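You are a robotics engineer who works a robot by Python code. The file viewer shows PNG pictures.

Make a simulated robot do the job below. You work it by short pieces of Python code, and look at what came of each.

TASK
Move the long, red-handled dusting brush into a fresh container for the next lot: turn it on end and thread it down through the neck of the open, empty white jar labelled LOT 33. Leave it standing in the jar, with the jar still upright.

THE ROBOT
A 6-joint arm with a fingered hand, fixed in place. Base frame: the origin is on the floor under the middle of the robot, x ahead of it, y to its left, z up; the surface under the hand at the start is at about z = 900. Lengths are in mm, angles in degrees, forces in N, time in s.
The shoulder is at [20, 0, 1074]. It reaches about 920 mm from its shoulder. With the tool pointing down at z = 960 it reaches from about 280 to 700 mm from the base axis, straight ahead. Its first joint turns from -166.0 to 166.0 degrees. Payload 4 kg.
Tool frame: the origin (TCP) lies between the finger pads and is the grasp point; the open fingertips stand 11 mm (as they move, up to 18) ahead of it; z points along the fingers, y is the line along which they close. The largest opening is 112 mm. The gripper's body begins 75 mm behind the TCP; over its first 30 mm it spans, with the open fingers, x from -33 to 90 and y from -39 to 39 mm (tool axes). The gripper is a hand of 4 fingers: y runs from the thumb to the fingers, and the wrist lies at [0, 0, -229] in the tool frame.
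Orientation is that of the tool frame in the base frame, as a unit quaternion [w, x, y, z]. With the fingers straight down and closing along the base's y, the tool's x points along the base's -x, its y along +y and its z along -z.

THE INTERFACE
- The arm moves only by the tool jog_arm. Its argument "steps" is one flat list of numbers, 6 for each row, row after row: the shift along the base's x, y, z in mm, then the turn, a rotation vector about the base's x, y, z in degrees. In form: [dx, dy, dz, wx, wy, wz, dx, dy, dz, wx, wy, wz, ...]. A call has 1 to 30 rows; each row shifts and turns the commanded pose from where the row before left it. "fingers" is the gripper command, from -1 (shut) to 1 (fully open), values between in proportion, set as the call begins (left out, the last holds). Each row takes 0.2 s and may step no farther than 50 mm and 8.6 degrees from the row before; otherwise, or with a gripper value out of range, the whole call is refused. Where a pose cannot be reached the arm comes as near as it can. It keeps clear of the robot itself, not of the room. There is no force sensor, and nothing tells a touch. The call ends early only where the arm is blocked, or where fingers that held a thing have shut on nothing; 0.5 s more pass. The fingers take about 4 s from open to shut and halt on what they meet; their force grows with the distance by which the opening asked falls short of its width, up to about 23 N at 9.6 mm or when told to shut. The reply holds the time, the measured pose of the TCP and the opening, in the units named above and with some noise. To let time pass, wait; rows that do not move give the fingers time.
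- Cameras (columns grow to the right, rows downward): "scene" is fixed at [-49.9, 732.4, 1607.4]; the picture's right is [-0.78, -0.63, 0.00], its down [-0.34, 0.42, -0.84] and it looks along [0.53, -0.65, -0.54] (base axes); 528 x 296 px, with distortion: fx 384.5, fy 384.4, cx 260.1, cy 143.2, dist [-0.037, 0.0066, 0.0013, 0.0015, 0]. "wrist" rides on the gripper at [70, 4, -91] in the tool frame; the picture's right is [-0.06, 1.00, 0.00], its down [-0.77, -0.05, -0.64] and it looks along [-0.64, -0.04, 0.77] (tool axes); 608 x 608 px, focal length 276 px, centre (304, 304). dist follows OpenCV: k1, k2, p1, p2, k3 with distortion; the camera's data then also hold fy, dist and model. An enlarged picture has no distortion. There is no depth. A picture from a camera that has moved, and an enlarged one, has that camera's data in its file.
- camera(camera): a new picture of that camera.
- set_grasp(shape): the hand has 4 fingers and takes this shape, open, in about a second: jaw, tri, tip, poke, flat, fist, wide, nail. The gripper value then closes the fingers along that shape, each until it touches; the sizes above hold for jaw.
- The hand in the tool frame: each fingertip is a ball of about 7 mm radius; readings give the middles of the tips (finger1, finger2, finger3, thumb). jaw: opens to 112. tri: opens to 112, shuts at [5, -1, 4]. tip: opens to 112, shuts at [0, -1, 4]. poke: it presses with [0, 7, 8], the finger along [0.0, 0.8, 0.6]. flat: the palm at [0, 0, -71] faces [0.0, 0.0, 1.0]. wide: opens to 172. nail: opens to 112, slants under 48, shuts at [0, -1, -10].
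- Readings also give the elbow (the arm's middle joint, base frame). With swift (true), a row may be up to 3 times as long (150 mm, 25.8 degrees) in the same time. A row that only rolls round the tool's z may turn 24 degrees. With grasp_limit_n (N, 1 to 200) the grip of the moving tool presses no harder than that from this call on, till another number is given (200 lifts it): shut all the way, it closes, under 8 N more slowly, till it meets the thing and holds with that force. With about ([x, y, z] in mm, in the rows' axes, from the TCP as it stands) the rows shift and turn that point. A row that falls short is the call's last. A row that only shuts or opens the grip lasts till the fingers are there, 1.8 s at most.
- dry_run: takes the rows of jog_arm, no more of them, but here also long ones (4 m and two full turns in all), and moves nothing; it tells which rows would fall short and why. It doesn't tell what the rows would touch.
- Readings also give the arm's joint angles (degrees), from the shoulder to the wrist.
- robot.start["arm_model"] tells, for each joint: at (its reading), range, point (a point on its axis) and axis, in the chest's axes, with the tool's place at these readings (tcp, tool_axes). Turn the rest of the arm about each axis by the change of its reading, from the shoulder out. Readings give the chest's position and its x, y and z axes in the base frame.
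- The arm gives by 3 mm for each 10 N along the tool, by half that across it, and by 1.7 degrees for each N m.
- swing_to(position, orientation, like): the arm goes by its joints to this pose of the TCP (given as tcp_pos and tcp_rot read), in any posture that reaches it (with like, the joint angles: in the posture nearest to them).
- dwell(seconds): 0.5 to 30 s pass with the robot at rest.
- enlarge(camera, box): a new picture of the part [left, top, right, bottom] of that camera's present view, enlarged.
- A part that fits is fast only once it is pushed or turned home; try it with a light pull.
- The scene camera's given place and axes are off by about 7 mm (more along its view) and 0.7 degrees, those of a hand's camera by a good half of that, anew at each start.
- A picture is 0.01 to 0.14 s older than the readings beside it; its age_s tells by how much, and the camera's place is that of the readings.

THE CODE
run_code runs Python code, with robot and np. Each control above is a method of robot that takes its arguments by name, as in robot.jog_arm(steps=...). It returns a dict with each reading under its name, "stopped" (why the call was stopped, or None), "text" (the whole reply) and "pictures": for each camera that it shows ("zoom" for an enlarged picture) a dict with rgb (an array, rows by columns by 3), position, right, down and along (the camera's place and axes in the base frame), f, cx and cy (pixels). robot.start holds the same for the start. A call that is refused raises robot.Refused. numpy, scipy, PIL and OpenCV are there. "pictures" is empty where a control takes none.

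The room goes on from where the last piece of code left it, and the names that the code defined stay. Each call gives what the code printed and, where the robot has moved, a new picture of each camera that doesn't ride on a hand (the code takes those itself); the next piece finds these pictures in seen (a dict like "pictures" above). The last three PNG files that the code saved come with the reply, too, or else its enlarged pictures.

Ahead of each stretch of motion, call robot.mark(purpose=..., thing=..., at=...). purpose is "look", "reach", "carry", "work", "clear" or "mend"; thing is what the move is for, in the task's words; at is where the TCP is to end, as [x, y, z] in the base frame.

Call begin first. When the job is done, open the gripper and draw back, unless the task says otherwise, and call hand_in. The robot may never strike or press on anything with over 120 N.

Request:
begin()

```text
The code runs in /workdir/runs/start0.
time: 0.0
tcp_pos: [335.9, 210.3, 1223.2]
tcp_rot: [-0.001, 0.0, 1.0, -0.001]
opening: 111.7
shape: jaw
fingertips: [[19.7, 61.8, 4.7], [0.5, 62.2, 5.2], [-18.6, 61.9, 4.7], [-0.6, -63.8, 3.3]]
joint angles: [-33.6, 5.6, 0.0, 92.3, -0.1, 82.1, -56.4]
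elbow: [81.8, 41.1, 1459.1]
chest position: [0.4, -1.0, 1074.4]
chest axes: [[1.0, 0.0, 0.0], [0.0, 1.0, 0.0], [0.0, 0.0, 1.0]]
at 0 s; pictures: scene
```

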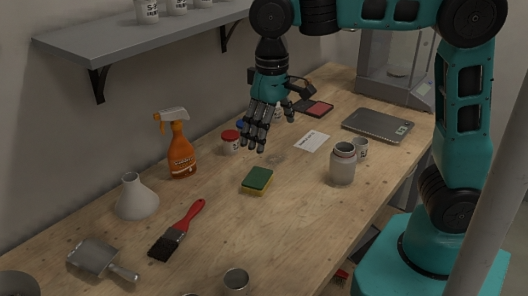

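```python
import numpy as np, json
from PIL import Image
print({k:(v if k!='pictures' else list(v)) for k,v in robot.start.items()})
r=robot.camera(camera='scene'); p=r['pictures']['scene']; print({k:v for k,v in p.items() if k!='rgb'})
Image.fromarray(p['rgb']).resize((1584,888),Image.LANCZOS).save('s.png')
S0=p
r=robot.camera(camera='wrist'); p=r['pictures']['wrist']; print({k:v for k,v in p.items() if k!='rgb'})
W0=p
Image.fromarray(p['rgb']).resize((1216,1216),Image.LANCZOS).save('w.png')
```

```text
{'stopped': None, 'text': 'time: 0.0\ntcp_pos: [335.9, 210.3, 1223.2]\ntcp_rot: [-0.001, 0.0, 1.0, -0.001]\nopening: 111.7\nshape: jaw\nfingertips: [[19.7, 61.8, 4.7], [0.5, 62.2, 5.2], [-18.6, 61.9, 4.7], [-0.6, -63.8, 3.3]]\njoint angles: [-33.6, 5.6, 0.0, 92.3, -0.1, 82.1, -56.4]\nelbow: [81.8, 41.1, 1459.1]\nchest position: [0.4, -1.0, 1074.4]\nchest axes: [[1.0, 0.0, 0.0], [0.0, 1.0, 0.0], [0.0, 0.0, 1.0]]', 'time': 0.0, 'tcp_pos': [335.9, 210.3, 1223.2], 'tcp_rot': [-0.001, 0.0, 1.0, -0.001], 'opening': 111.7, 'shape': 'jaw', 'fingertips': [[19.7, 61.8, 4.7], [0.5, 62.2, 5.2], [-18.6, 61.9, 4.7], [-0.6, -63.8, 3.3]], 'joint angles': [-33.6, 5.6, 0.0, 92.3, -0.1, 82.1, -56.4], 'elbow': [81.8, 41.1, 1459.1], 'chest position': [0.4, -1.0, 1074.4], 'chest axes': [[1.0, 0.0, 0.0], [0.0, 1.0, 0.0], [0.0, 0.0, 1.0]], 'pictures': ['scene', 'wrist'], 'arm_model': {'at': [-33.56, 5.58, 0.0, 92.32, -0.07, 82.1, -56.38], 'range': [[-164.0, 164.0], [-84.0, 118.0], [0.0, 0.0], [2.0, 147.0], [-84.0, 84.0], [-115.0, 115.0], [-172.0, 172.0]], 'point': [[20.0, 0.0, -164.7], [20.0, 0.0, 0.0], [29.4, 6.3, 116.0], [82.4, 41.4, 383.0], [271.5, 166.8, 389.1], [335.5, 209.4, 378.5], [335.5, 209.4, 308.5]], 'axis': [[0.0, 0.0, -1.0], [-0.5528, 0.8333, 0.0], [0.0, 0.0, 0.0], [-0.5528, 0.8333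, 0.0], [-0.1145, -0.076, -0.9905], [-0.5538, 0.8327, 0.0002], [-0.0001, 0.0001, -1.0]], 'slides': [False, False, False, False, False, False, False], 'tcp': [335.5, 209.4, 149.7], 'tool_axes': [[-1.0, -0.0001, 0.0001], [-0.0001, 1.0, 0.0001], [-0.0001, 0.0001, -1.0]]}}
{'position': array([ -49.9,  732.4, 1607.4]), 'right': array([-0.7799, -0.6259,  0.    ]), 'down': array([-0.3405,  0.4242, -0.8391]), 'along': array([ 0.5252, -0.6544, -0.544 ]), 'f': 384.5, 'cx': 260.1, 'cy': 143.2, 'fy': 384.4, 'dist': array([-0.037 ,  0.0066,  0.0013,  0.0015,  0.    ]), 'model': 'radial', 'age_s': 0.033}
{'position': array([ 266.1,  213.5, 1315.3]), 'right': array([6.180e-02, 9.981e-01, 8.000e-04]), 'down': array([ 0.7648, -0.0479,  0.6426]), 'along': array([ 0.6414, -0.0391, -0.7662]), 'f': 276.3, 'cx': 304.0, 'cy': 304.0, 'age_s': 0.022}
at 0 s; pictures: s.png, w.png
```

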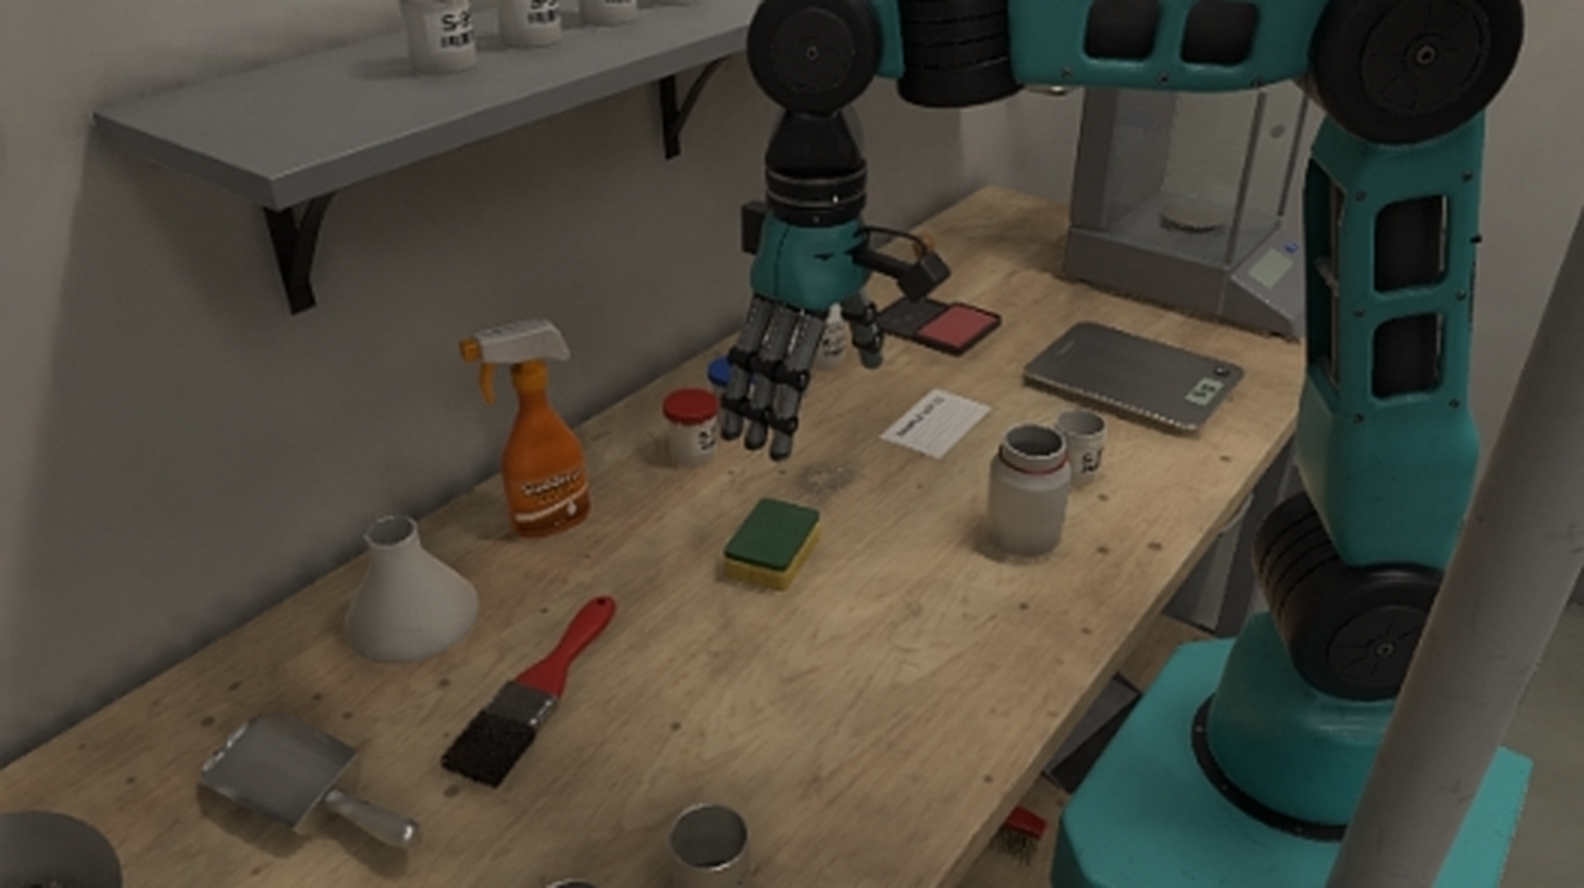

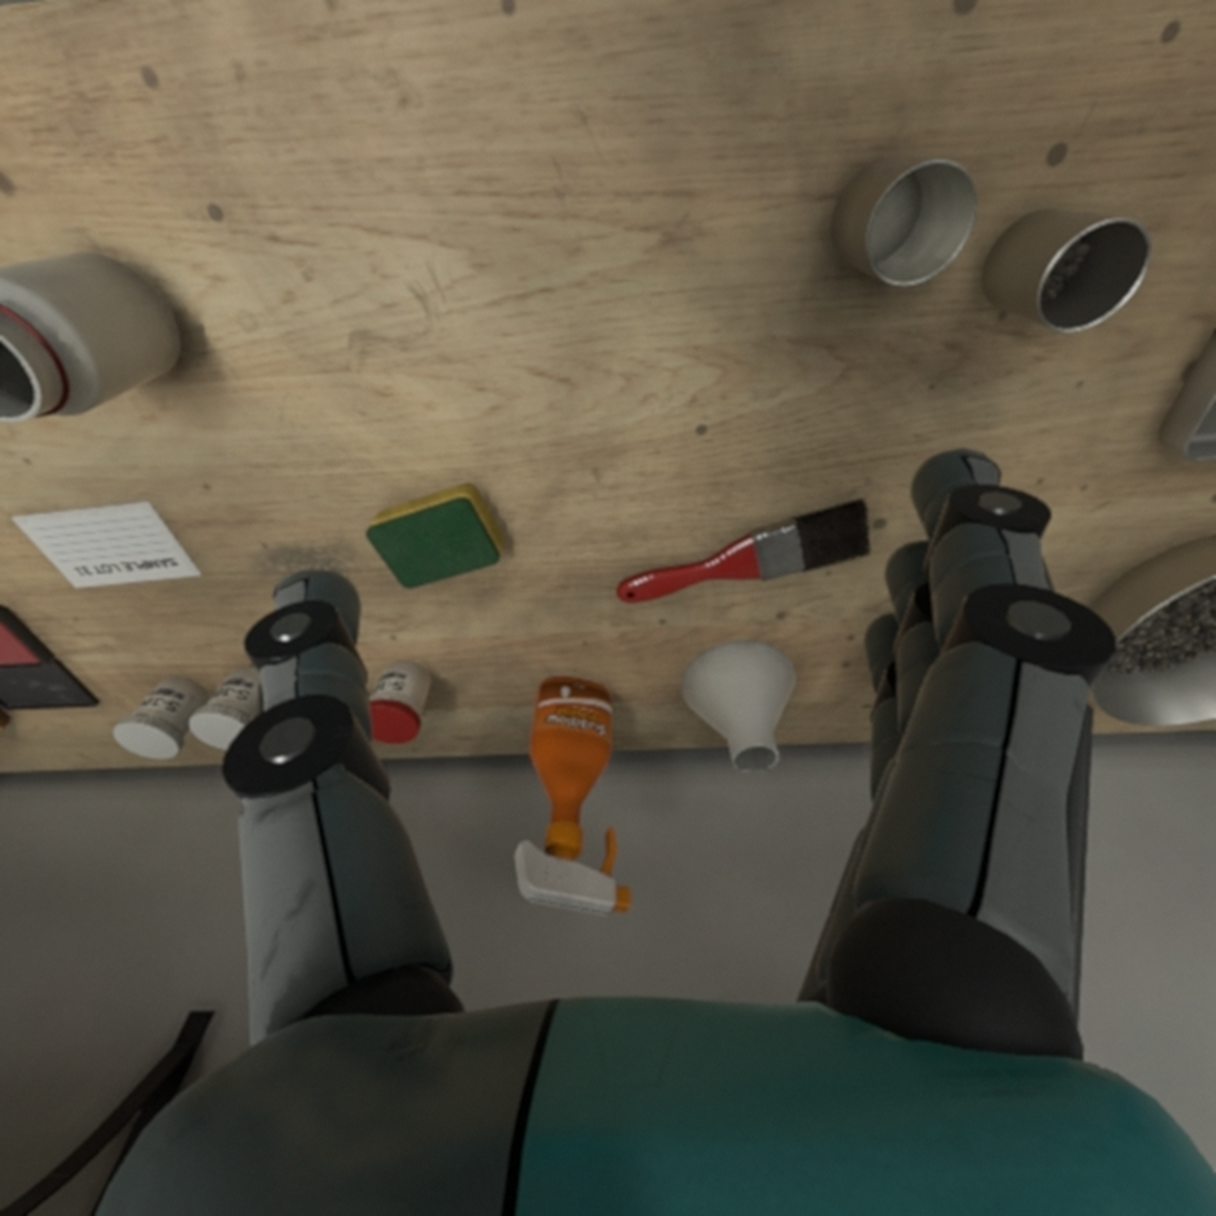

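```python
Z={}
def enl(cam,box,name):
    r=robot.enlarge(camera=cam,box=box); p=r['pictures']['zoom']; Z[name]=p
    print(name,p['rgb'].shape,{k:v for k,v in p.items() if k!='rgb'})
    Image.fromarray(p['rgb']).save(name+'.png'); return p
enl('scene',[315,125,385,195],'zj')
enl('scene',[135,188,220,273],'zb')
enl('wrist',[300,210,450,340],'zwb')
```

```text
zj (296, 528, 3) {'position': array([ -49.9,  732.4, 1607.4]), 'right': array([-0.7799, -0.6259,  0.    ]), 'down': array([-0.3405,  0.4242, -0.8391]), 'along': array([ 0.5252, -0.6544, -0.544 ]), 'f': 1621.0, 'cx': -115.8, 'cy': 77.1, 'age_s': 0.033}
zb (296, 528, 3) {'position': array([ -49.9,  732.4, 1607.4]), 'right': array([-0.7799, -0.6259,  0.    ]), 'down': array([-0.3405,  0.4242, -0.8391]), 'along': array([ 0.5252, -0.6544, -0.544 ]), 'f': 1325.6, 'cx': 550.7, 'cy': -154.7, 'age_s': 0.033}
zwb (608, 608, 3) {'position': array([ 266.1,  213.5, 1315.3]), 'right': array([6.180e-02, 9.981e-01, 8.000e-04]), 'down': array([ 0.7648, -0.0479,  0.6426]), 'along': array([ 0.6414, -0.0391, -0.7662]), 'f': 1120.1, 'cx': 16.2, 'cy': 421.5, 'age_s': 0.022}
at 0 s; pictures: zj.png, zb.png, zwb.png
```

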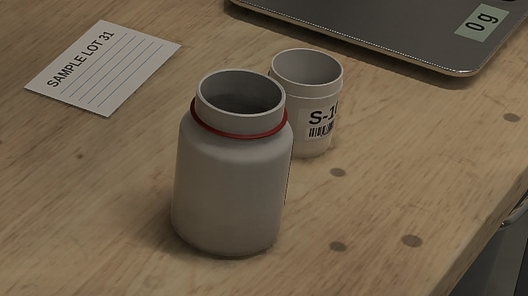

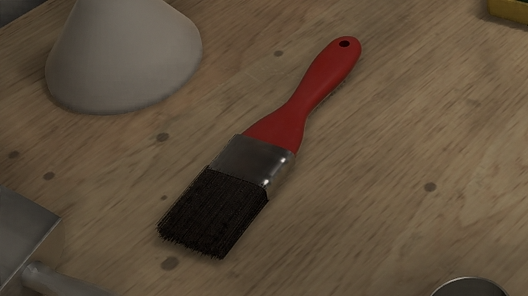

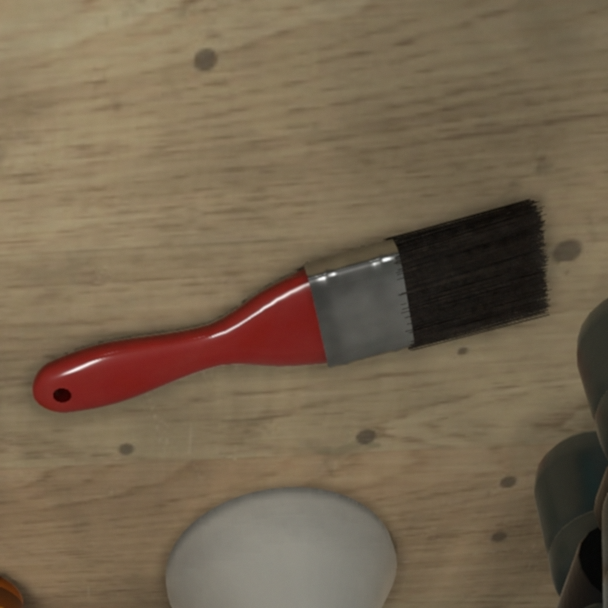

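```python
import cv2
from scipy.spatial.transform import Rotation as Rot
def ray(p,u,v):
    if 'dist' in p:
        K=np.array([[p['f'],0,p['cx']],[0,p.get('fy',p['f']),p['cy']],[0,0,1]])
        x,y=cv2.undistortPoints(np.array([[[u,v]]],float),K,np.array(p['dist']))[0,0]
    else: x,y=(u-p['cx'])/p['f'],(v-p['cy'])/p['f']
    d=np.array(p['along'])+x*np.array(p['right'])+y*np.array(p['down'])
    return np.array(p['position'],float),d/np.linalg.norm(d)
def onz(p,u,v,z):
    o,d=ray(p,u,v); return o+d*(z-o[2])/d[2]
def proj(p,X):
    X=np.atleast_2d(np.array(X,float))-p['position']
    c=np.stack([X@p['right'],X@p['down'],X@p['along']],1)
    if 'dist' in p:
        K=np.array([[p['f'],0,p['cx']],[0,p.get('fy',p['f']),p['cy']],[0,0,1]])
        return cv2.projectPoints(c,np.zeros(3),np.zeros(3),K,np.array(p['dist']))[0][:,0]
    return np.stack([p['cx']+p['f']*c[:,0]/c[:,2],p['cy']+p['f']*c[:,1]/c[:,2]],1)
def tri(*obs):
    A=np.zeros((3,3));b=np.zeros(3);rs=[]
    for p,u,v in obs:
        o,d=ray(p,u,v);M=np.eye(3)-np.outer(d,d);A+=M;b+=M@o;rs.append((o,M))
    X=np.linalg.solve(A,b)
    return X,[round(float(np.linalg.norm(M@(X-o))),1) for o,M in rs]
np.set_printoptions(precision=1,suppress=True)
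zb,zwb,zj=Z['zb'],Z['zwb'],Z['zj']
print('hole',tri((zb,344,43.5),(zwb,62,395)))
print('knot',tri((zb,430,187),(zwb,205,60)))
print('knot2',tri((zb,170,263),(zwb,567,250)))
print('knot3',tri((zb,162,137),(zwb,366,437)))
print('knot4',tri((zb,278,53),(zwb,126,449)))
print('ferr',tri((zb,237,135),(zwb,327,365)),tri((zb,290,155),(zwb,309,278)),tri((zb,209,167),(zwb,414,347)),tri((zb,265,187),(zwb,398,256)))
for n,(u,v) in dict(end=(33,390),hole=(62,395),b1=(538,200),b2=(549,314),f1=(305,266),f2=(327,365),f3=(395,238),f4=(414,347),n1=(215,322),n2=(222,364),h1=(110,343),h2=(115,402)).items():
    print(n,onz(zwb,u,v,910))
enl('wrist',[0,110,110,220],'zwj')
enl('scene',[322,136,366,188],'zj2')
enl('scene',[140,215,200,265],'zb2')
```

```text
hole (array([582.6, 214.3, 908.1]), [7.6, 7.6])
knot (array([435.1, 274. , 893.2]), [6.4, 6.4])
knot2 (array([524.6, 431.9, 897.3]), [8.4, 8.4])
knot3 (array([625. , 361.3, 896.7]), [9.2, 9.2])
knot4 (array([628.1, 244.9, 895.2]), [8.3, 8.3])
ferr (array([570.7, 333.3, 909.5]), [8.3, 8.3]) (array([527.3, 321.3, 905.9]), [7.4, 7.4]) (array([558.7, 368.5, 914.2]), [9.0, 9.0]) (array([514.7, 355.4, 911.1]), [8.0, 8.0])
end [586.9 201.7 910. ]
hole [590.7 215.  910. ]
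b1 [501.7 411.1 910. ]
b2 [558.7 429.1 910. ]
f1 [527.3 320.1 910. ]
f2 [580.8 335.5 910. ]
f3 [515.9 356.  910. ]
f4 [573.1 373.2 910. ]
n1 [553.9 283.6 910. ]
n2 [577.3 287.9 910. ]
h1 [562.4 237.4 910. ]
h2 [596.4 239.5 910. ]
zwj (608, 608, 3) {'position': array([ 266.1,  213.5, 1315.3]), 'right': array([0.1, 1. , 0. ]), 'down': array([ 0.8, -0. ,  0.6]), 'along': array([ 0.6, -0. , -0.8]), 'f': 1527.4, 'cx': 1680.3, 'cy': 1072.3, 'age_s': 0.022}
zj2 (296, 528, 3) {'position': array([ -49.9,  732.4, 1607.4]), 'right': array([-0.8, -0.6,  0. ]), 'down': array([-0.3,  0.4, -0.8]), 'along': array([ 0.5, -0.7, -0.5]), 'f': 2185.3, 'cx': -213.5, 'cy': 41.3, 'age_s': 0.033}
zb2 (296, 528, 3) {'position': array([ -49.9,  732.4, 1607.4]), 'right': array([-0.8, -0.6,  0. ]), 'down': array([-0.3,  0.4, -0.8]), 'along': array([ 0.5, -0.7, -0.5]), 'f': 2248.0, 'cx': 794.0, 'cy': -420.9, 'age_s': 0.033}
at 0 s; pictures: zwj.png, zj2.png, zb2.png
```

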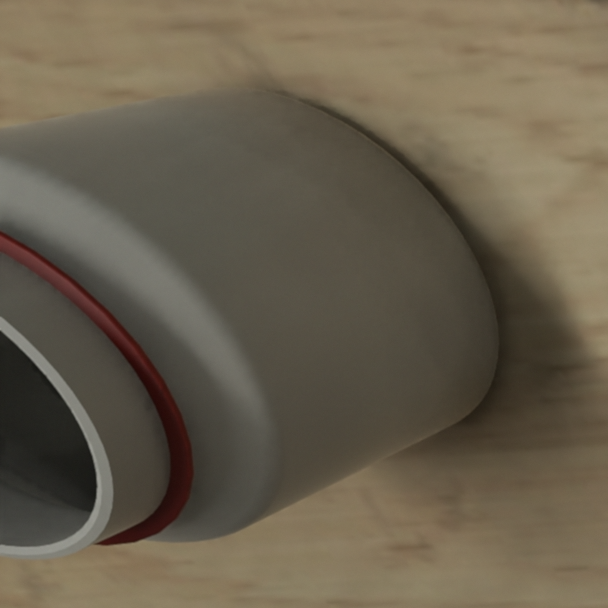

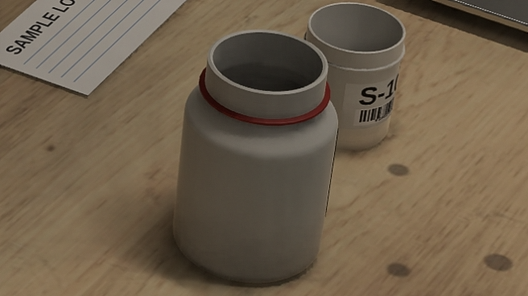

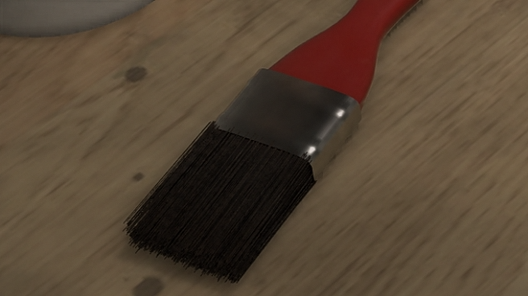

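```python
def up(p,name,s=3,box=None):
    im=Image.fromarray(p['rgb'])
    if box: im=im.crop(box)
    im.resize((im.width*s,im.height*s),Image.BICUBIC).save(name+'.png')
up(Z['zj2'],'a',3)
up(Z['zb2'],'b',3)
p=enl('wrist',[350,230,450,330],'zwb2'); up(p,'c',2)
```

```text
zwb2 (608, 608, 3) {'position': array([ 266.1,  213.5, 1315.3]), 'right': array([0.1, 1. , 0. ]), 'down': array([ 0.8, -0. ,  0.6]), 'along': array([ 0.6, -0. , -0.8]), 'f': 1680.2, 'cx': -279.7, 'cy': 449.9, 'age_s': 0.022}
at 0 s; pictures: b.png, zwb2.png, c.png
```

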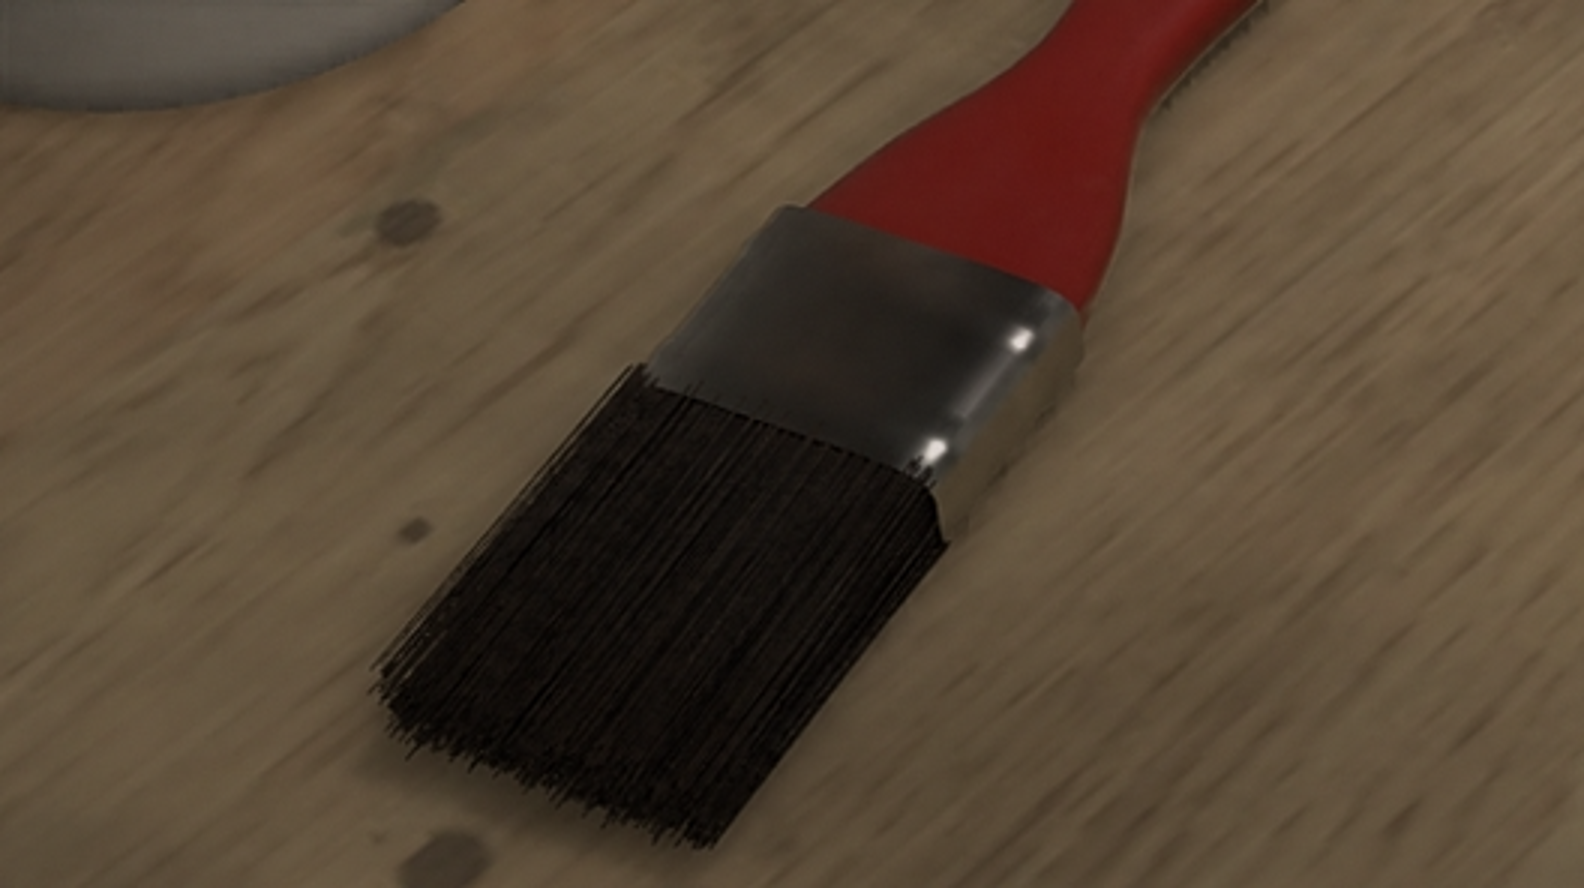

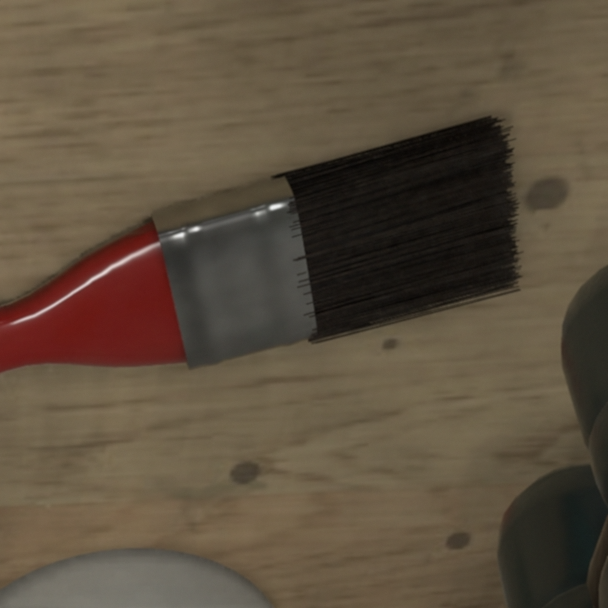

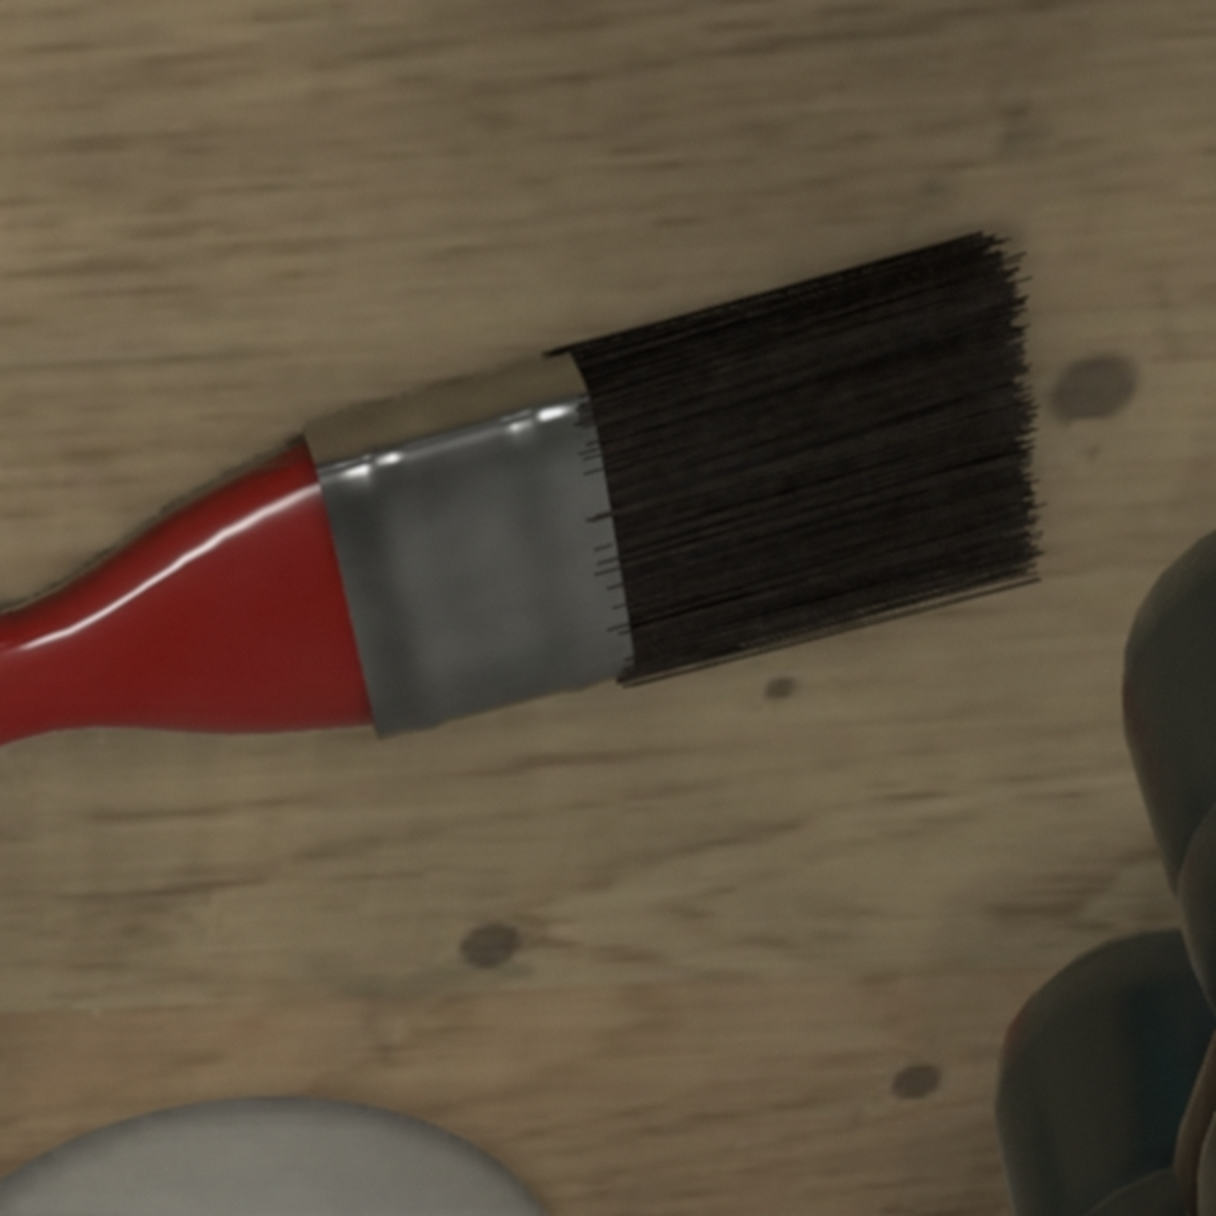

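View /workdir/runs/start0/a.png

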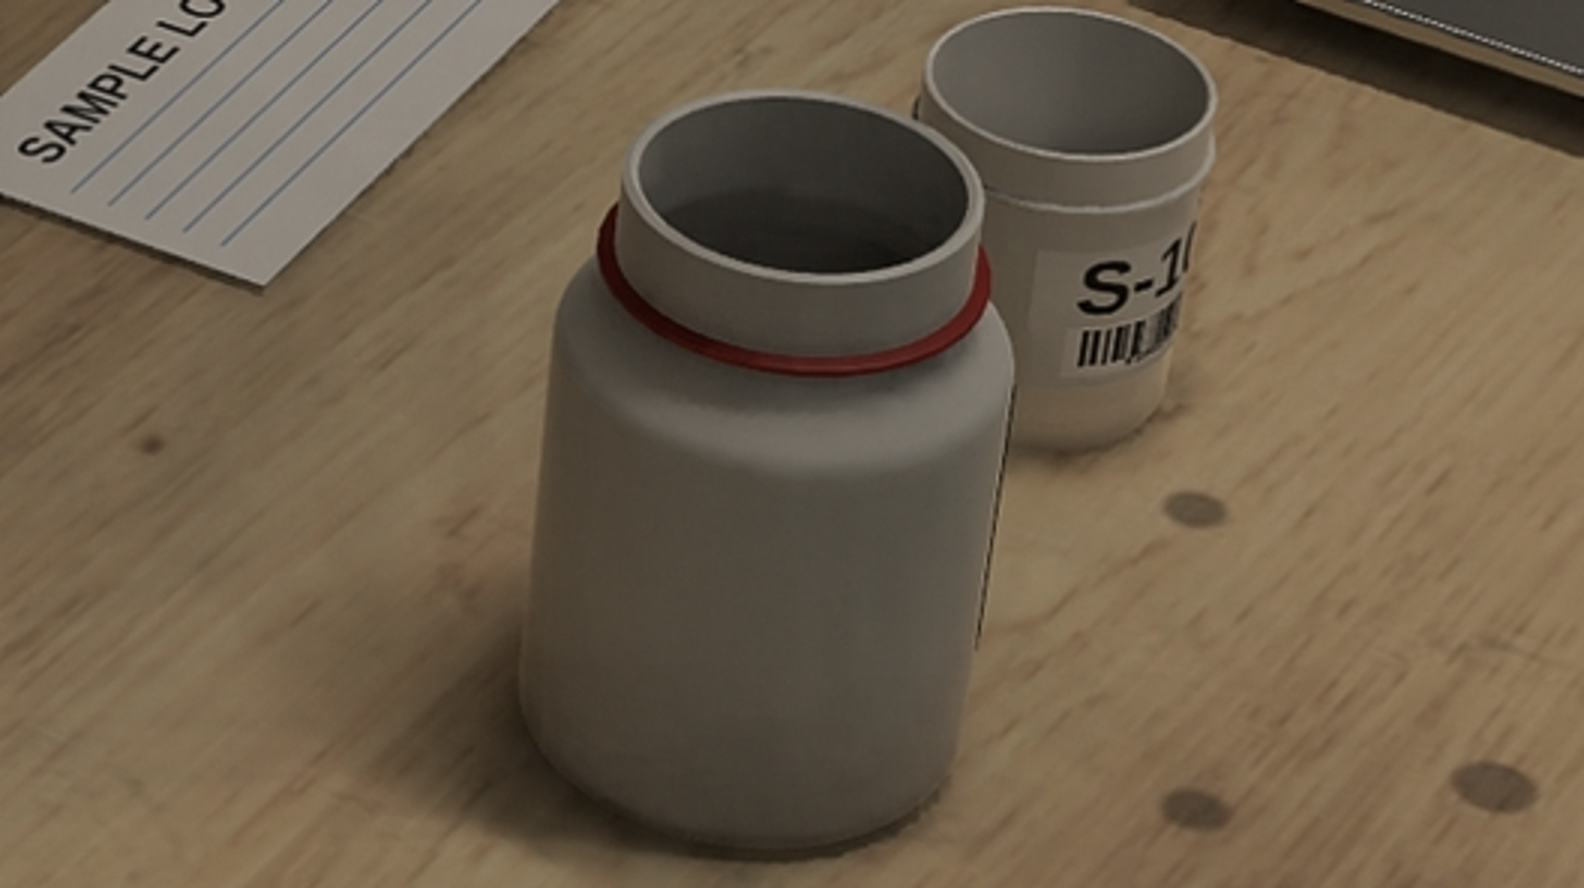

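```python
from scipy.optimize import least_squares
p=Z['zj2']
def circ(c,r,z,n=360):
    a=np.linspace(0,2*np.pi,n,endpoint=False); return np.stack([c[0]+r*np.cos(a),c[1]+r*np.sin(a),np.full(n,z)],1)
inner=np.array([(637,170),(700,110),(775,97),(880,115),(950,163),(970,205),(920,258),(830,273),(730,255),(660,212)])/3
for z in (1010,1020,1030):
    P=np.array([onz(p,u,v,z) for u,v in inner])
    s=least_squares(lambda x:np.hypot(P[:,0]-x[0],P[:,1]-x[1])-x[2],[*P.mean(0)[:2],25]);print(z,s.x,s.fun)
base=np.array([(523,715),(560,775),(620,815),(700,842),(780,848),(860,835),(920,803),(953,762)])/3
for z in (898,903,908):
    P=np.array([onz(p,u,v,z) for u,v in base])
    s=least_squares(lambda x:np.hypot(P[:,0]-x[0],P[:,1]-x[1])-x[2],[*P.mean(0)[:2],25]);print(z,s.x,s.fun)
# ortho maps
def ortho(p,z,x0=200,x1=750,y0=-350,y1=650,s=1.0):
    xs=np.arange(x1,x0,-1/s);ys=np.arange(y1,y0,-1/s)
    X,Y=np.meshgrid(xs,ys,indexing='ij');P=np.stack([X.ravel(),Y.ravel(),np.full(X.size,z)],1)
    uv=proj(p,P).reshape(*X.shape,2).astype(np.float32)-0.5
    ok=((P-p['position'])@p['along']>0).reshape(X.shape)
    uv[~ok]=-10
    return cv2.remap(p['rgb'],uv[...,0],uv[...,1],cv2.INTER_LINEAR)
tilesS=[];tilesW=[]
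for l in range(0,440,88):
    for t in range(90,296,48):
        t=min(t,296-60)
        tilesS.append(robot.enlarge(camera='scene',box=[l,t,l+106,t+60])['pictures']['zoom'])
for l in (0,140,280,420):
    for t in (0,110,220):
        tilesW.append(robot.enlarge(camera='wrist',box=[l,t,l+188,t+188])['pictures']['zoom'])
def mosaic(ts,z,**k):
    out=None
    for t in ts:
        o=ortho(t,z,**k); m=cv2.erode((o.sum(2)>0).astype(np.uint8),np.ones((5,5),np.uint8))>0
        if out is None: out=np.zeros_like(o)
        out[m]=o[m]
    return out
A=mosaic(tilesS,900,s=1.5);B=mosaic(tilesW,900,s=1.5)
Image.fromarray(A).save('a.png');Image.fromarray(B).save('b.png')
```

```text
1010 [ 329.5 -121.4   26.5] [ 0.6 -0.5 -0.1  0.2 -0.3  0.5 -0.  -0.3 -0.2 -0. ]
1020 [ 323.1 -107.1   26.1] [ 0.6 -0.5 -0.1  0.2 -0.3  0.4 -0.  -0.2 -0.2 -0. ]
1030 [316.8 -92.8  25.6] [ 0.6 -0.5 -0.1  0.2 -0.3  0.4 -0.  -0.2 -0.2 -0. ]
898 [ 329.3 -124.1   37.5] [-0.3  0.1  0.2  0.3 -0.1 -0.3 -0.3  0.4]
903 [ 326.6 -118.    37.2] [-0.3  0.1  0.2  0.3 -0.1 -0.3 -0.3  0.4]
908 [ 324.  -112.    36.9] [-0.3  0.1  0.2  0.3 -0.1 -0.3 -0.3  0.4]
at 0 s; pictures: a.png, b.png
```

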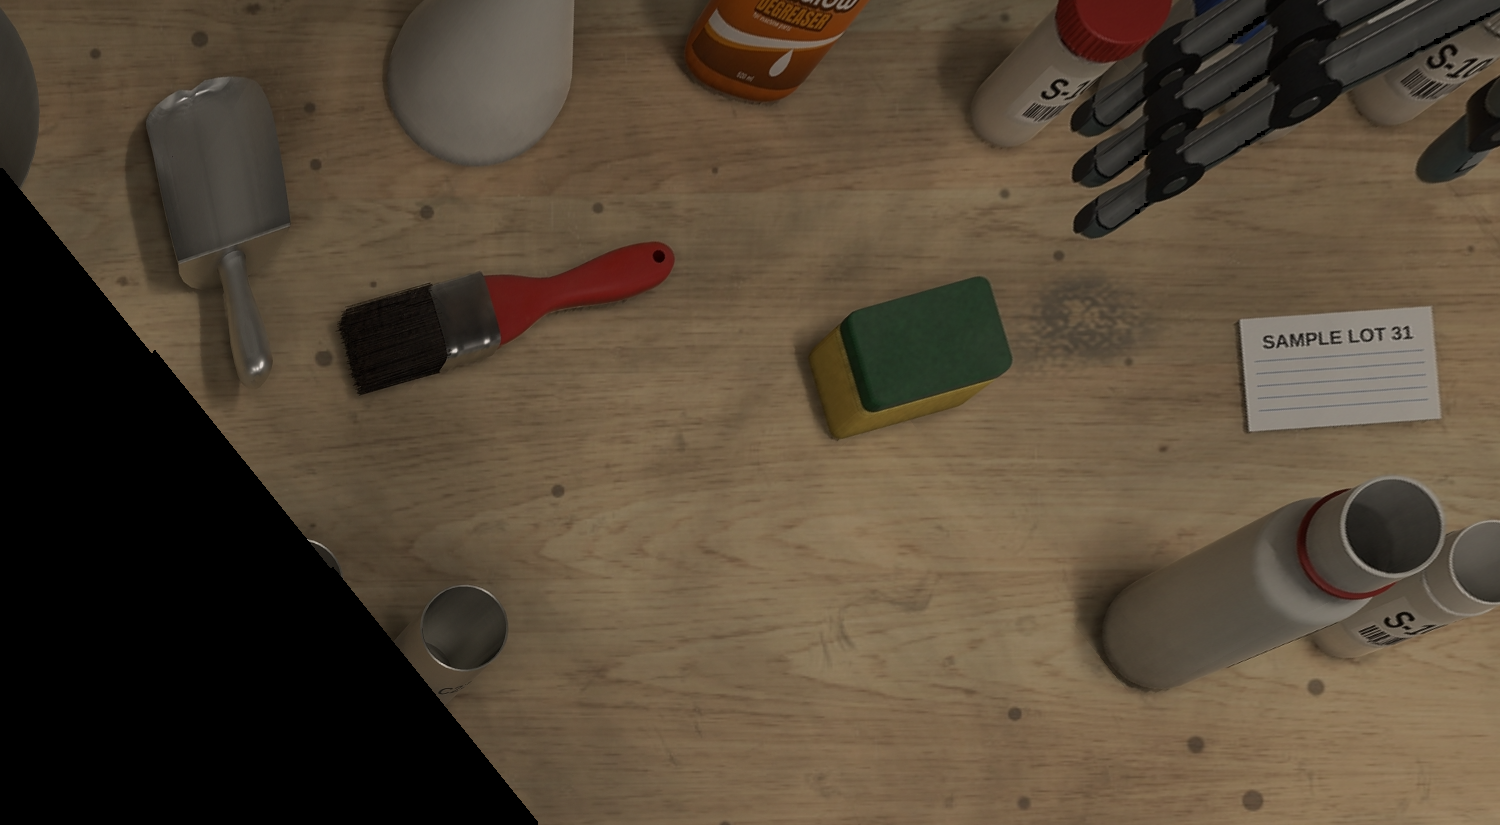

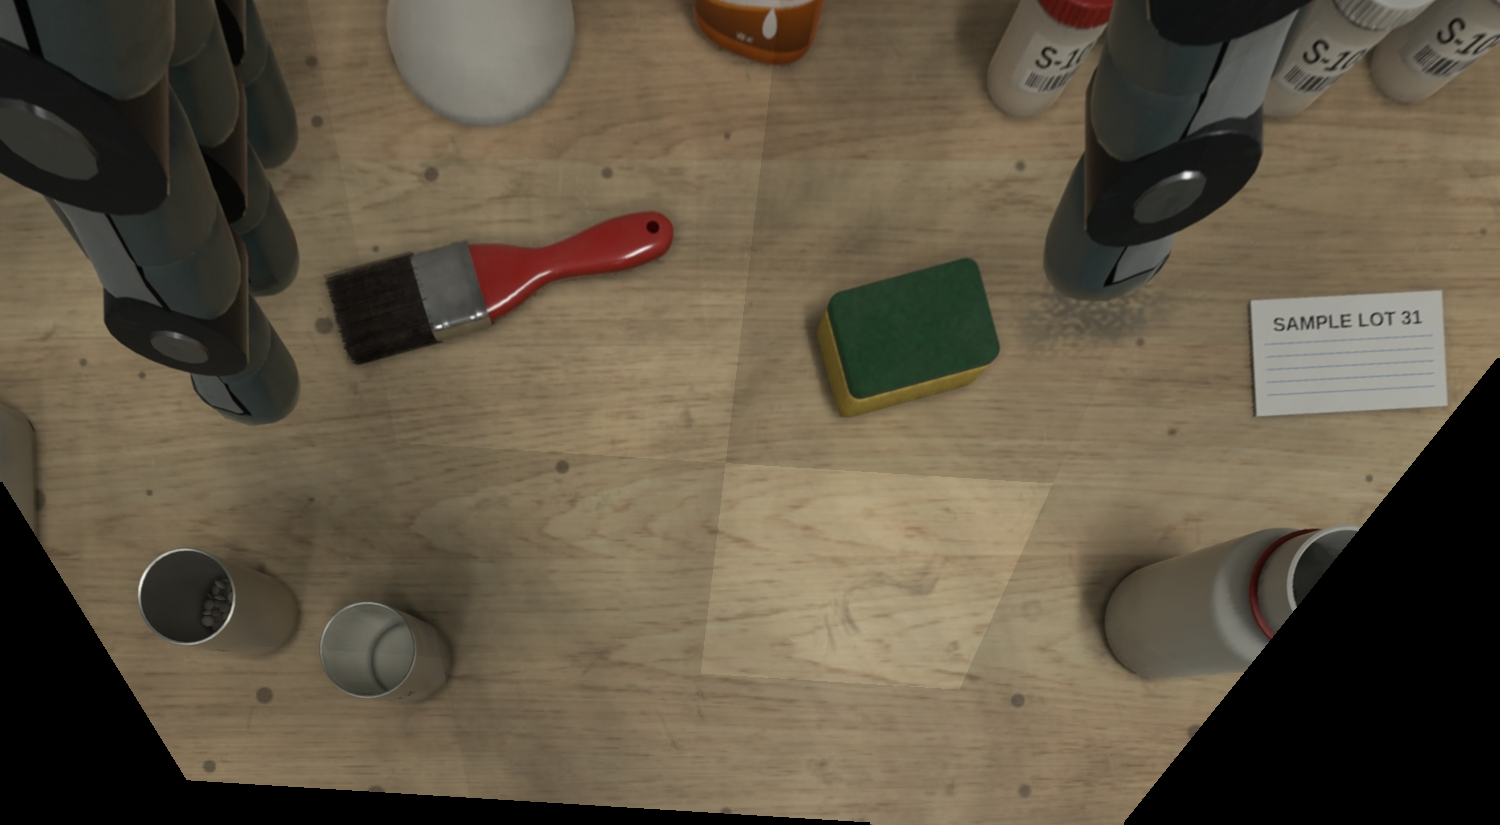

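```python
pairs=[((309,107),(311,61)),((315,164),(317,121)),((427,212),(431,174)),((598,208),(607,173)),((715,170),(727,135)),((373,284),(375,248)),((324,358),(324,325)),((558,491),(562,467)),((1005,193),(1020,166)),((1128,361),(1140,342)),((1163,449),(1172,432)),((1015,714),(1018,700)),((1024,803),(1025,791))]
def cen(img,u,v,r=11):
    g=img[v-r:v+r+1,u-r:u+r+1].astype(float); g=g[...,0]
    bg=np.median(np.concatenate([g[0],g[-1],g[:,0],g[:,-1]])); w=np.clip(bg-g-0.45*(bg-g[r-2:r+3,r-2:r+3].mean()),0,None)
    w=np.minimum(w,0.3*(bg-g[r-2:r+3,r-2:r+3].mean()))
    yy,xx=np.mgrid[-r:r+1,-r:r+1]; return u+(w*xx).sum()/w.sum(),v+(w*yy).sum()/w.sum()
def o2w(u,v,s=1.5): return np.array([750-v/s,650-u/s,900])
knots=[]
for a,b in pairs:
    a2=cen(A,*a);b2=cen(B,*b); knots.append((o2w(*a2),o2w(*b2)))
for a,b in [((1240,320),(1251,300)),((1431,306),(1442,290)),((1441,418),(1447,405)),((1248,431),(1256,416))]: knots.append((o2w(*a),o2w(*b)))
def camR(p): 
    M=np.stack([p['right'],p['down'],p['along']],1); U,_,Vt=np.linalg.svd(M); return U@Vt
def norm_obs(p,X):
    c=(np.array(X)-p['position'])@camR(p); return c[:2]/c[2]
def corr(p,x):
    q=dict(p);R=camR(p);q['position']=np.array(p['position'])+R@x[:3];R=R@Rot.from_rotvec(np.radians(x[3:6])).as_matrix()
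    q['right'],q['down'],q['along']=R.T;return q
OBS=[] # (cam, pic, id, normalized, sigma)
for i,(a,b) in enumerate(knots):
    OBS.append(('s',S0,i,norm_obs(S0,a),0.0005));OBS.append(('w',W0,i,norm_obs(W0,b),0.0008))
def solve(OBS,X0):
    n=len(X0)
    def res(x):
        r=[x[:3]/np.array([5,5,8]),x[3:6]/0.5,x[6:9]/3,x[9:12]/0.3,[(x[12]-900)/8]]
        P=np.c_[x[13:].reshape(n,2),np.full(n,x[12])]
        for c,p,i,o,s in OBS:
            r.append((norm_obs(corr(p,x[:6] if c=='s' else x[6:12]),P[i])-o)/s)
        return np.concatenate(r)
    s=least_squares(res,np.r_[np.zeros(12),900,np.array(X0)[:,:2].ravel()])
    sd=np.sqrt(np.diag(np.linalg.inv(s.jac.T@s.jac)))
    return s,sd
s,sd=solve(OBS,[k[1] for k in knots])
np.set_printoptions(precision=2,suppress=True,linewidth=150)
print(s.x[:13],sd[:13],s.cost);print(s.x[13:].reshape(-1,2),sd[13:21]);print(s.fun[13:])
xs,xw=s.x[:6],s.x[6:12]
p=enl('scene',[228,85,308,160],'zh'); up(p,'a',3)
```

```text
[  3.12  -6.33  -2.48   0.05  -0.28   0.95   1.45  -1.17   1.7    0.4   -0.25  -0.21 899.68] [3.38 2.92 6.99 0.14 0.21 0.15 2.8  2.64 2.67 0.17 0.18 0.2  4.9 ] 8.513038368076854
[[ 699.64  438.68]
 [ 660.64  434.76]
 [ 626.77  360.12]
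 [ 628.08  244.45]
 [ 653.16  165.32]
 [ 575.7   395.35]
 [ 527.73  429.65]
 [ 434.9   274.19]
 [ 633.99  -28.81]
 [ 521.05 -107.03]
 [ 458.68 -130.78]
 [ 280.43  -28.5 ]
 [ 220.32  -33.48]
 [ 545.83 -183.19]
 [ 553.11 -310.69]
 [ 476.97 -314.86]
 [ 469.43 -187.07]] [5.87 3.96 5.49 3.85 5.18 3.52 5.25 3.47]
[-0.34  0.1  -0.36 -0.31 -0.39  0.13 -0.39 -0.33 -0.32  0.16 -0.31 -0.21 -0.11 -0.1  -0.03 -0.12 -0.05 -0.19  0.05 -0.12  0.97  0.26  0.58  0.91
  0.14 -0.8   0.52 -0.15 -0.17  0.21 -0.18 -0.03  0.13 -0.29  0.16 -0.07  0.5  -0.28  0.28  0.09 -0.04 -0.15  0.03 -0.07  0.11 -0.08  0.05  0.01
  0.16 -0.02  0.04  0.03 -1.07  0.13 -0.45 -0.36  0.18  0.    0.06  0.06 -0.11  0.43 -0.13  0.14  0.39  0.5   0.01  0.33]
zh (296, 528, 3) {'position': array([ -49.9,  732.4, 1607.4]), 'right': array([-0.78, -0.63,  0.  ]), 'down': array([-0.34,  0.42, -0.84]), 'along': array([ 0.53, -0.65, -0.54]), 'f': 1515.7, 'cx': 232.8, 'cy': 229.9, 'age_s': 0.033}
at 0 s; pictures: zh.png, a.png
```

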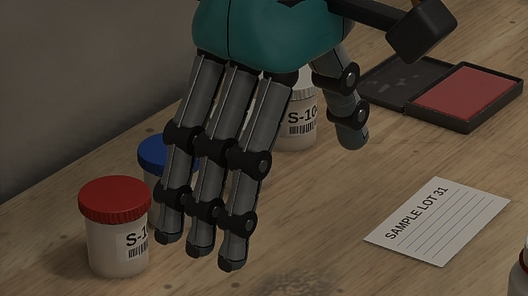

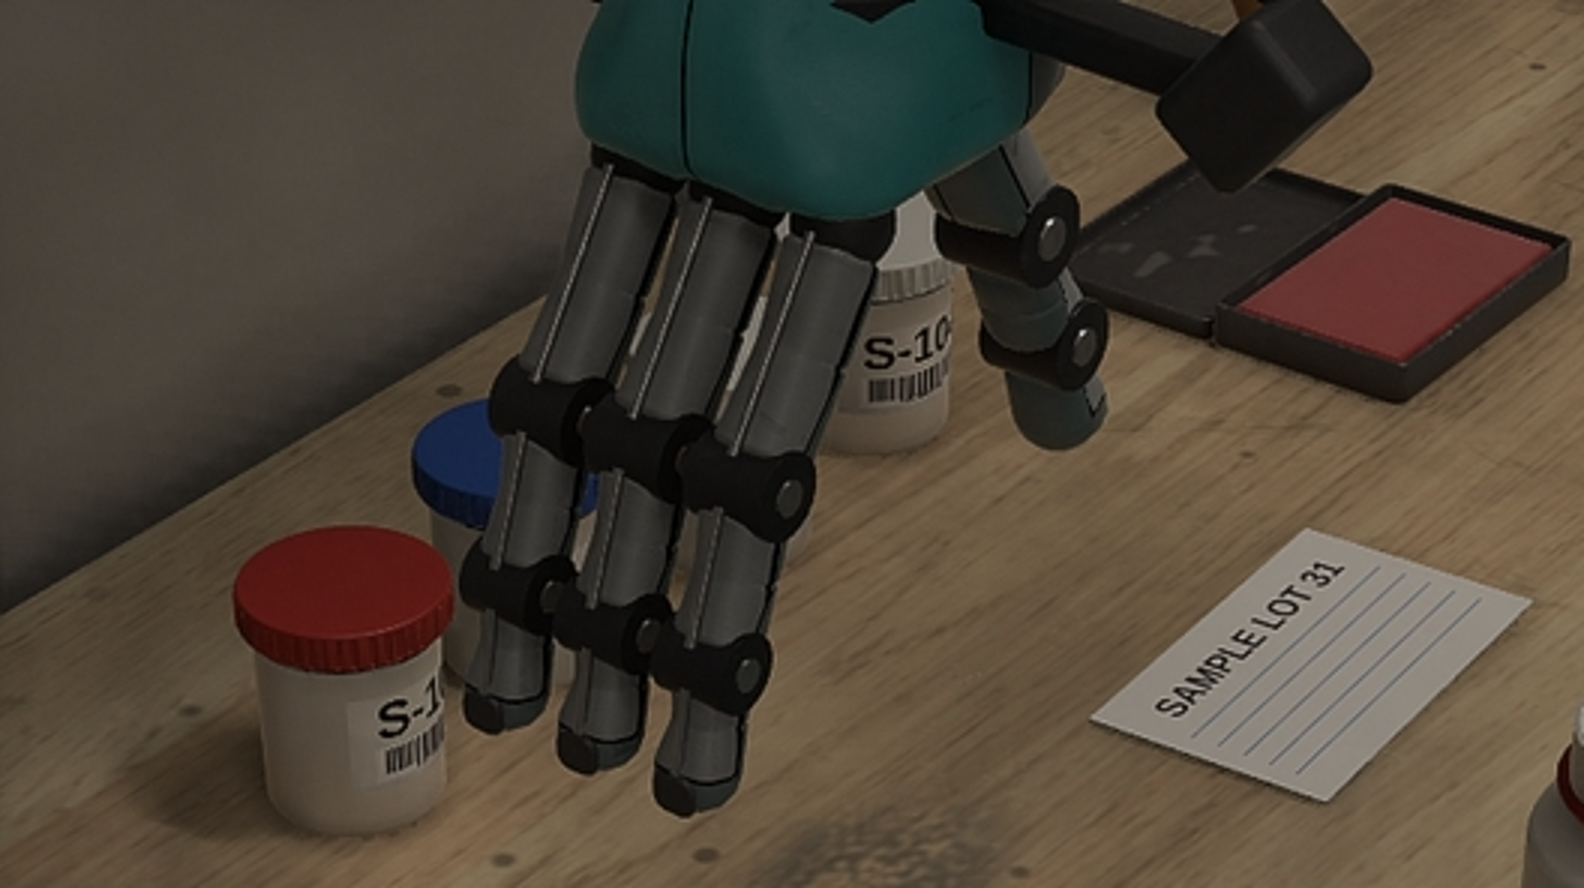

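```python
def Rq(q): return Rot.from_quat([q[1],q[2],q[3],q[0]])
st=robot.start
tips=Rq(st['tcp_rot']).apply(np.array(st['fingertips']))+st['tcp_pos']
print(proj(Z['zh'],tips)*3,proj(corr(Z['zh'],xs),tips)*3)
print(proj(W0,tips)*2,proj(corr(W0,xw),tips)*2)
cs=lambda p:corr(p,xs); cw=lambda p:corr(p,xw)
p=cs(Z['zj2'])
for z in (1010,1015,1020,1030):
    P=np.array([onz(p,u,v,z) for u,v in inner])
    s_=least_squares(lambda x:np.hypot(P[:,0]-x[0],P[:,1]-x[1])-x[2],[*P.mean(0)[:2],25]);print(z,s_.x)
    P=np.array([onz(cw(Z['zwj']),u,v,z) for u,v in [(0,333),(40,375),(80,437),(97,492),(85,525),(50,545),(0,546)]])
    s_=least_squares(lambda x:np.hypot(P[:,0]-x[0],P[:,1]-x[1])-x[2],[*s_.x[:2],25]);print('  w',z,s_.x)
for z in (903,908):
    P=np.array([onz(p,u,v,z) for u,v in base])
    s_=least_squares(lambda x:np.hypot(P[:,0]-x[0],P[:,1]-x[1])-x[2],[*P.mean(0)[:2],25]);print(z,s_.x)
a,b=cs(Z['zb2']),cw(Z['zwb2'])
print('hole',tri((cs(zb),344,43.5),(cw(zwb),62,395)))
for n,(u1,v1,u2,v2) in dict(far_h=(788,206,379,738),far_b=(650,367,633,662),near_h=(1070,298,318,475),near_b=(930,485,588,395),nearlow_b=(947,543,570,349),brfar=(372,668,1040,580),brnear=(712,848,985,232)).items():
    print(n,tri((a,u1/3,v1/3),(b,u2/2,v2/2)))
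A2=ortho(cs(zb),908,480,630,180,450,5);B2=ortho(cw(zwb),908,480,630,180,450,5)
Image.fromarray(np.vstack([A2,B2])).save('a.png')
```

```text
[[ 715.13  731.49]
 [ 618.11  693.29]
 [ 526.98  649.23]
 [1071.32  375.58]] [[ 718.54  776.13]
 [ 621.52  739.09]
 [ 530.28  696.14]
 [1070.07  410.7 ]]
[[934.54 465.93]
 [906.5  549.15]
 [882.66 618.66]
 [321.54 588.89]] [[935.33 474.88]
 [907.06 558.8 ]
 [883.05 628.84]
 [313.94 596.91]]
1010 [ 334.13 -125.75   26.59]
  w 1010 [ 333.52 -125.53   26.81]
1015 [ 330.94 -118.67   26.37]
  w 1015 [ 332.41 -119.92   26.37]
1020 [ 327.75 -111.59   26.15]
  w 1020 [ 331.3  -114.31   25.92]
1030 [321.36 -97.43  25.71]
  w 1030 [ 329.09 -103.08   25.04]
903 [ 332.11 -120.73   37.35]
908 [ 329.41 -114.75   37.09]
hole (array([581.79, 214.29, 913.68]), [0.2, 0.2])
far_h (array([570.93, 332.52, 915.76]), [0.3, 0.3])
far_b (array([558.08, 366.67, 918.94]), [0.6, 0.6])
near_h (array([525.86, 319.29, 914.43]), [0.0, 0.0])
near_b (array([515.06, 354.75, 914.41]), [0.0, 0.0])
nearlow_b (array([513.83, 354.74, 903.92]), [0.1, 0.1])
brfar (array([548.28, 422.64, 916.15]), [0.0, 0.0])
brnear (array([499.3 , 408.38, 903.01]), [0.2, 0.2])
at 0 s; pictures: a.png
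```

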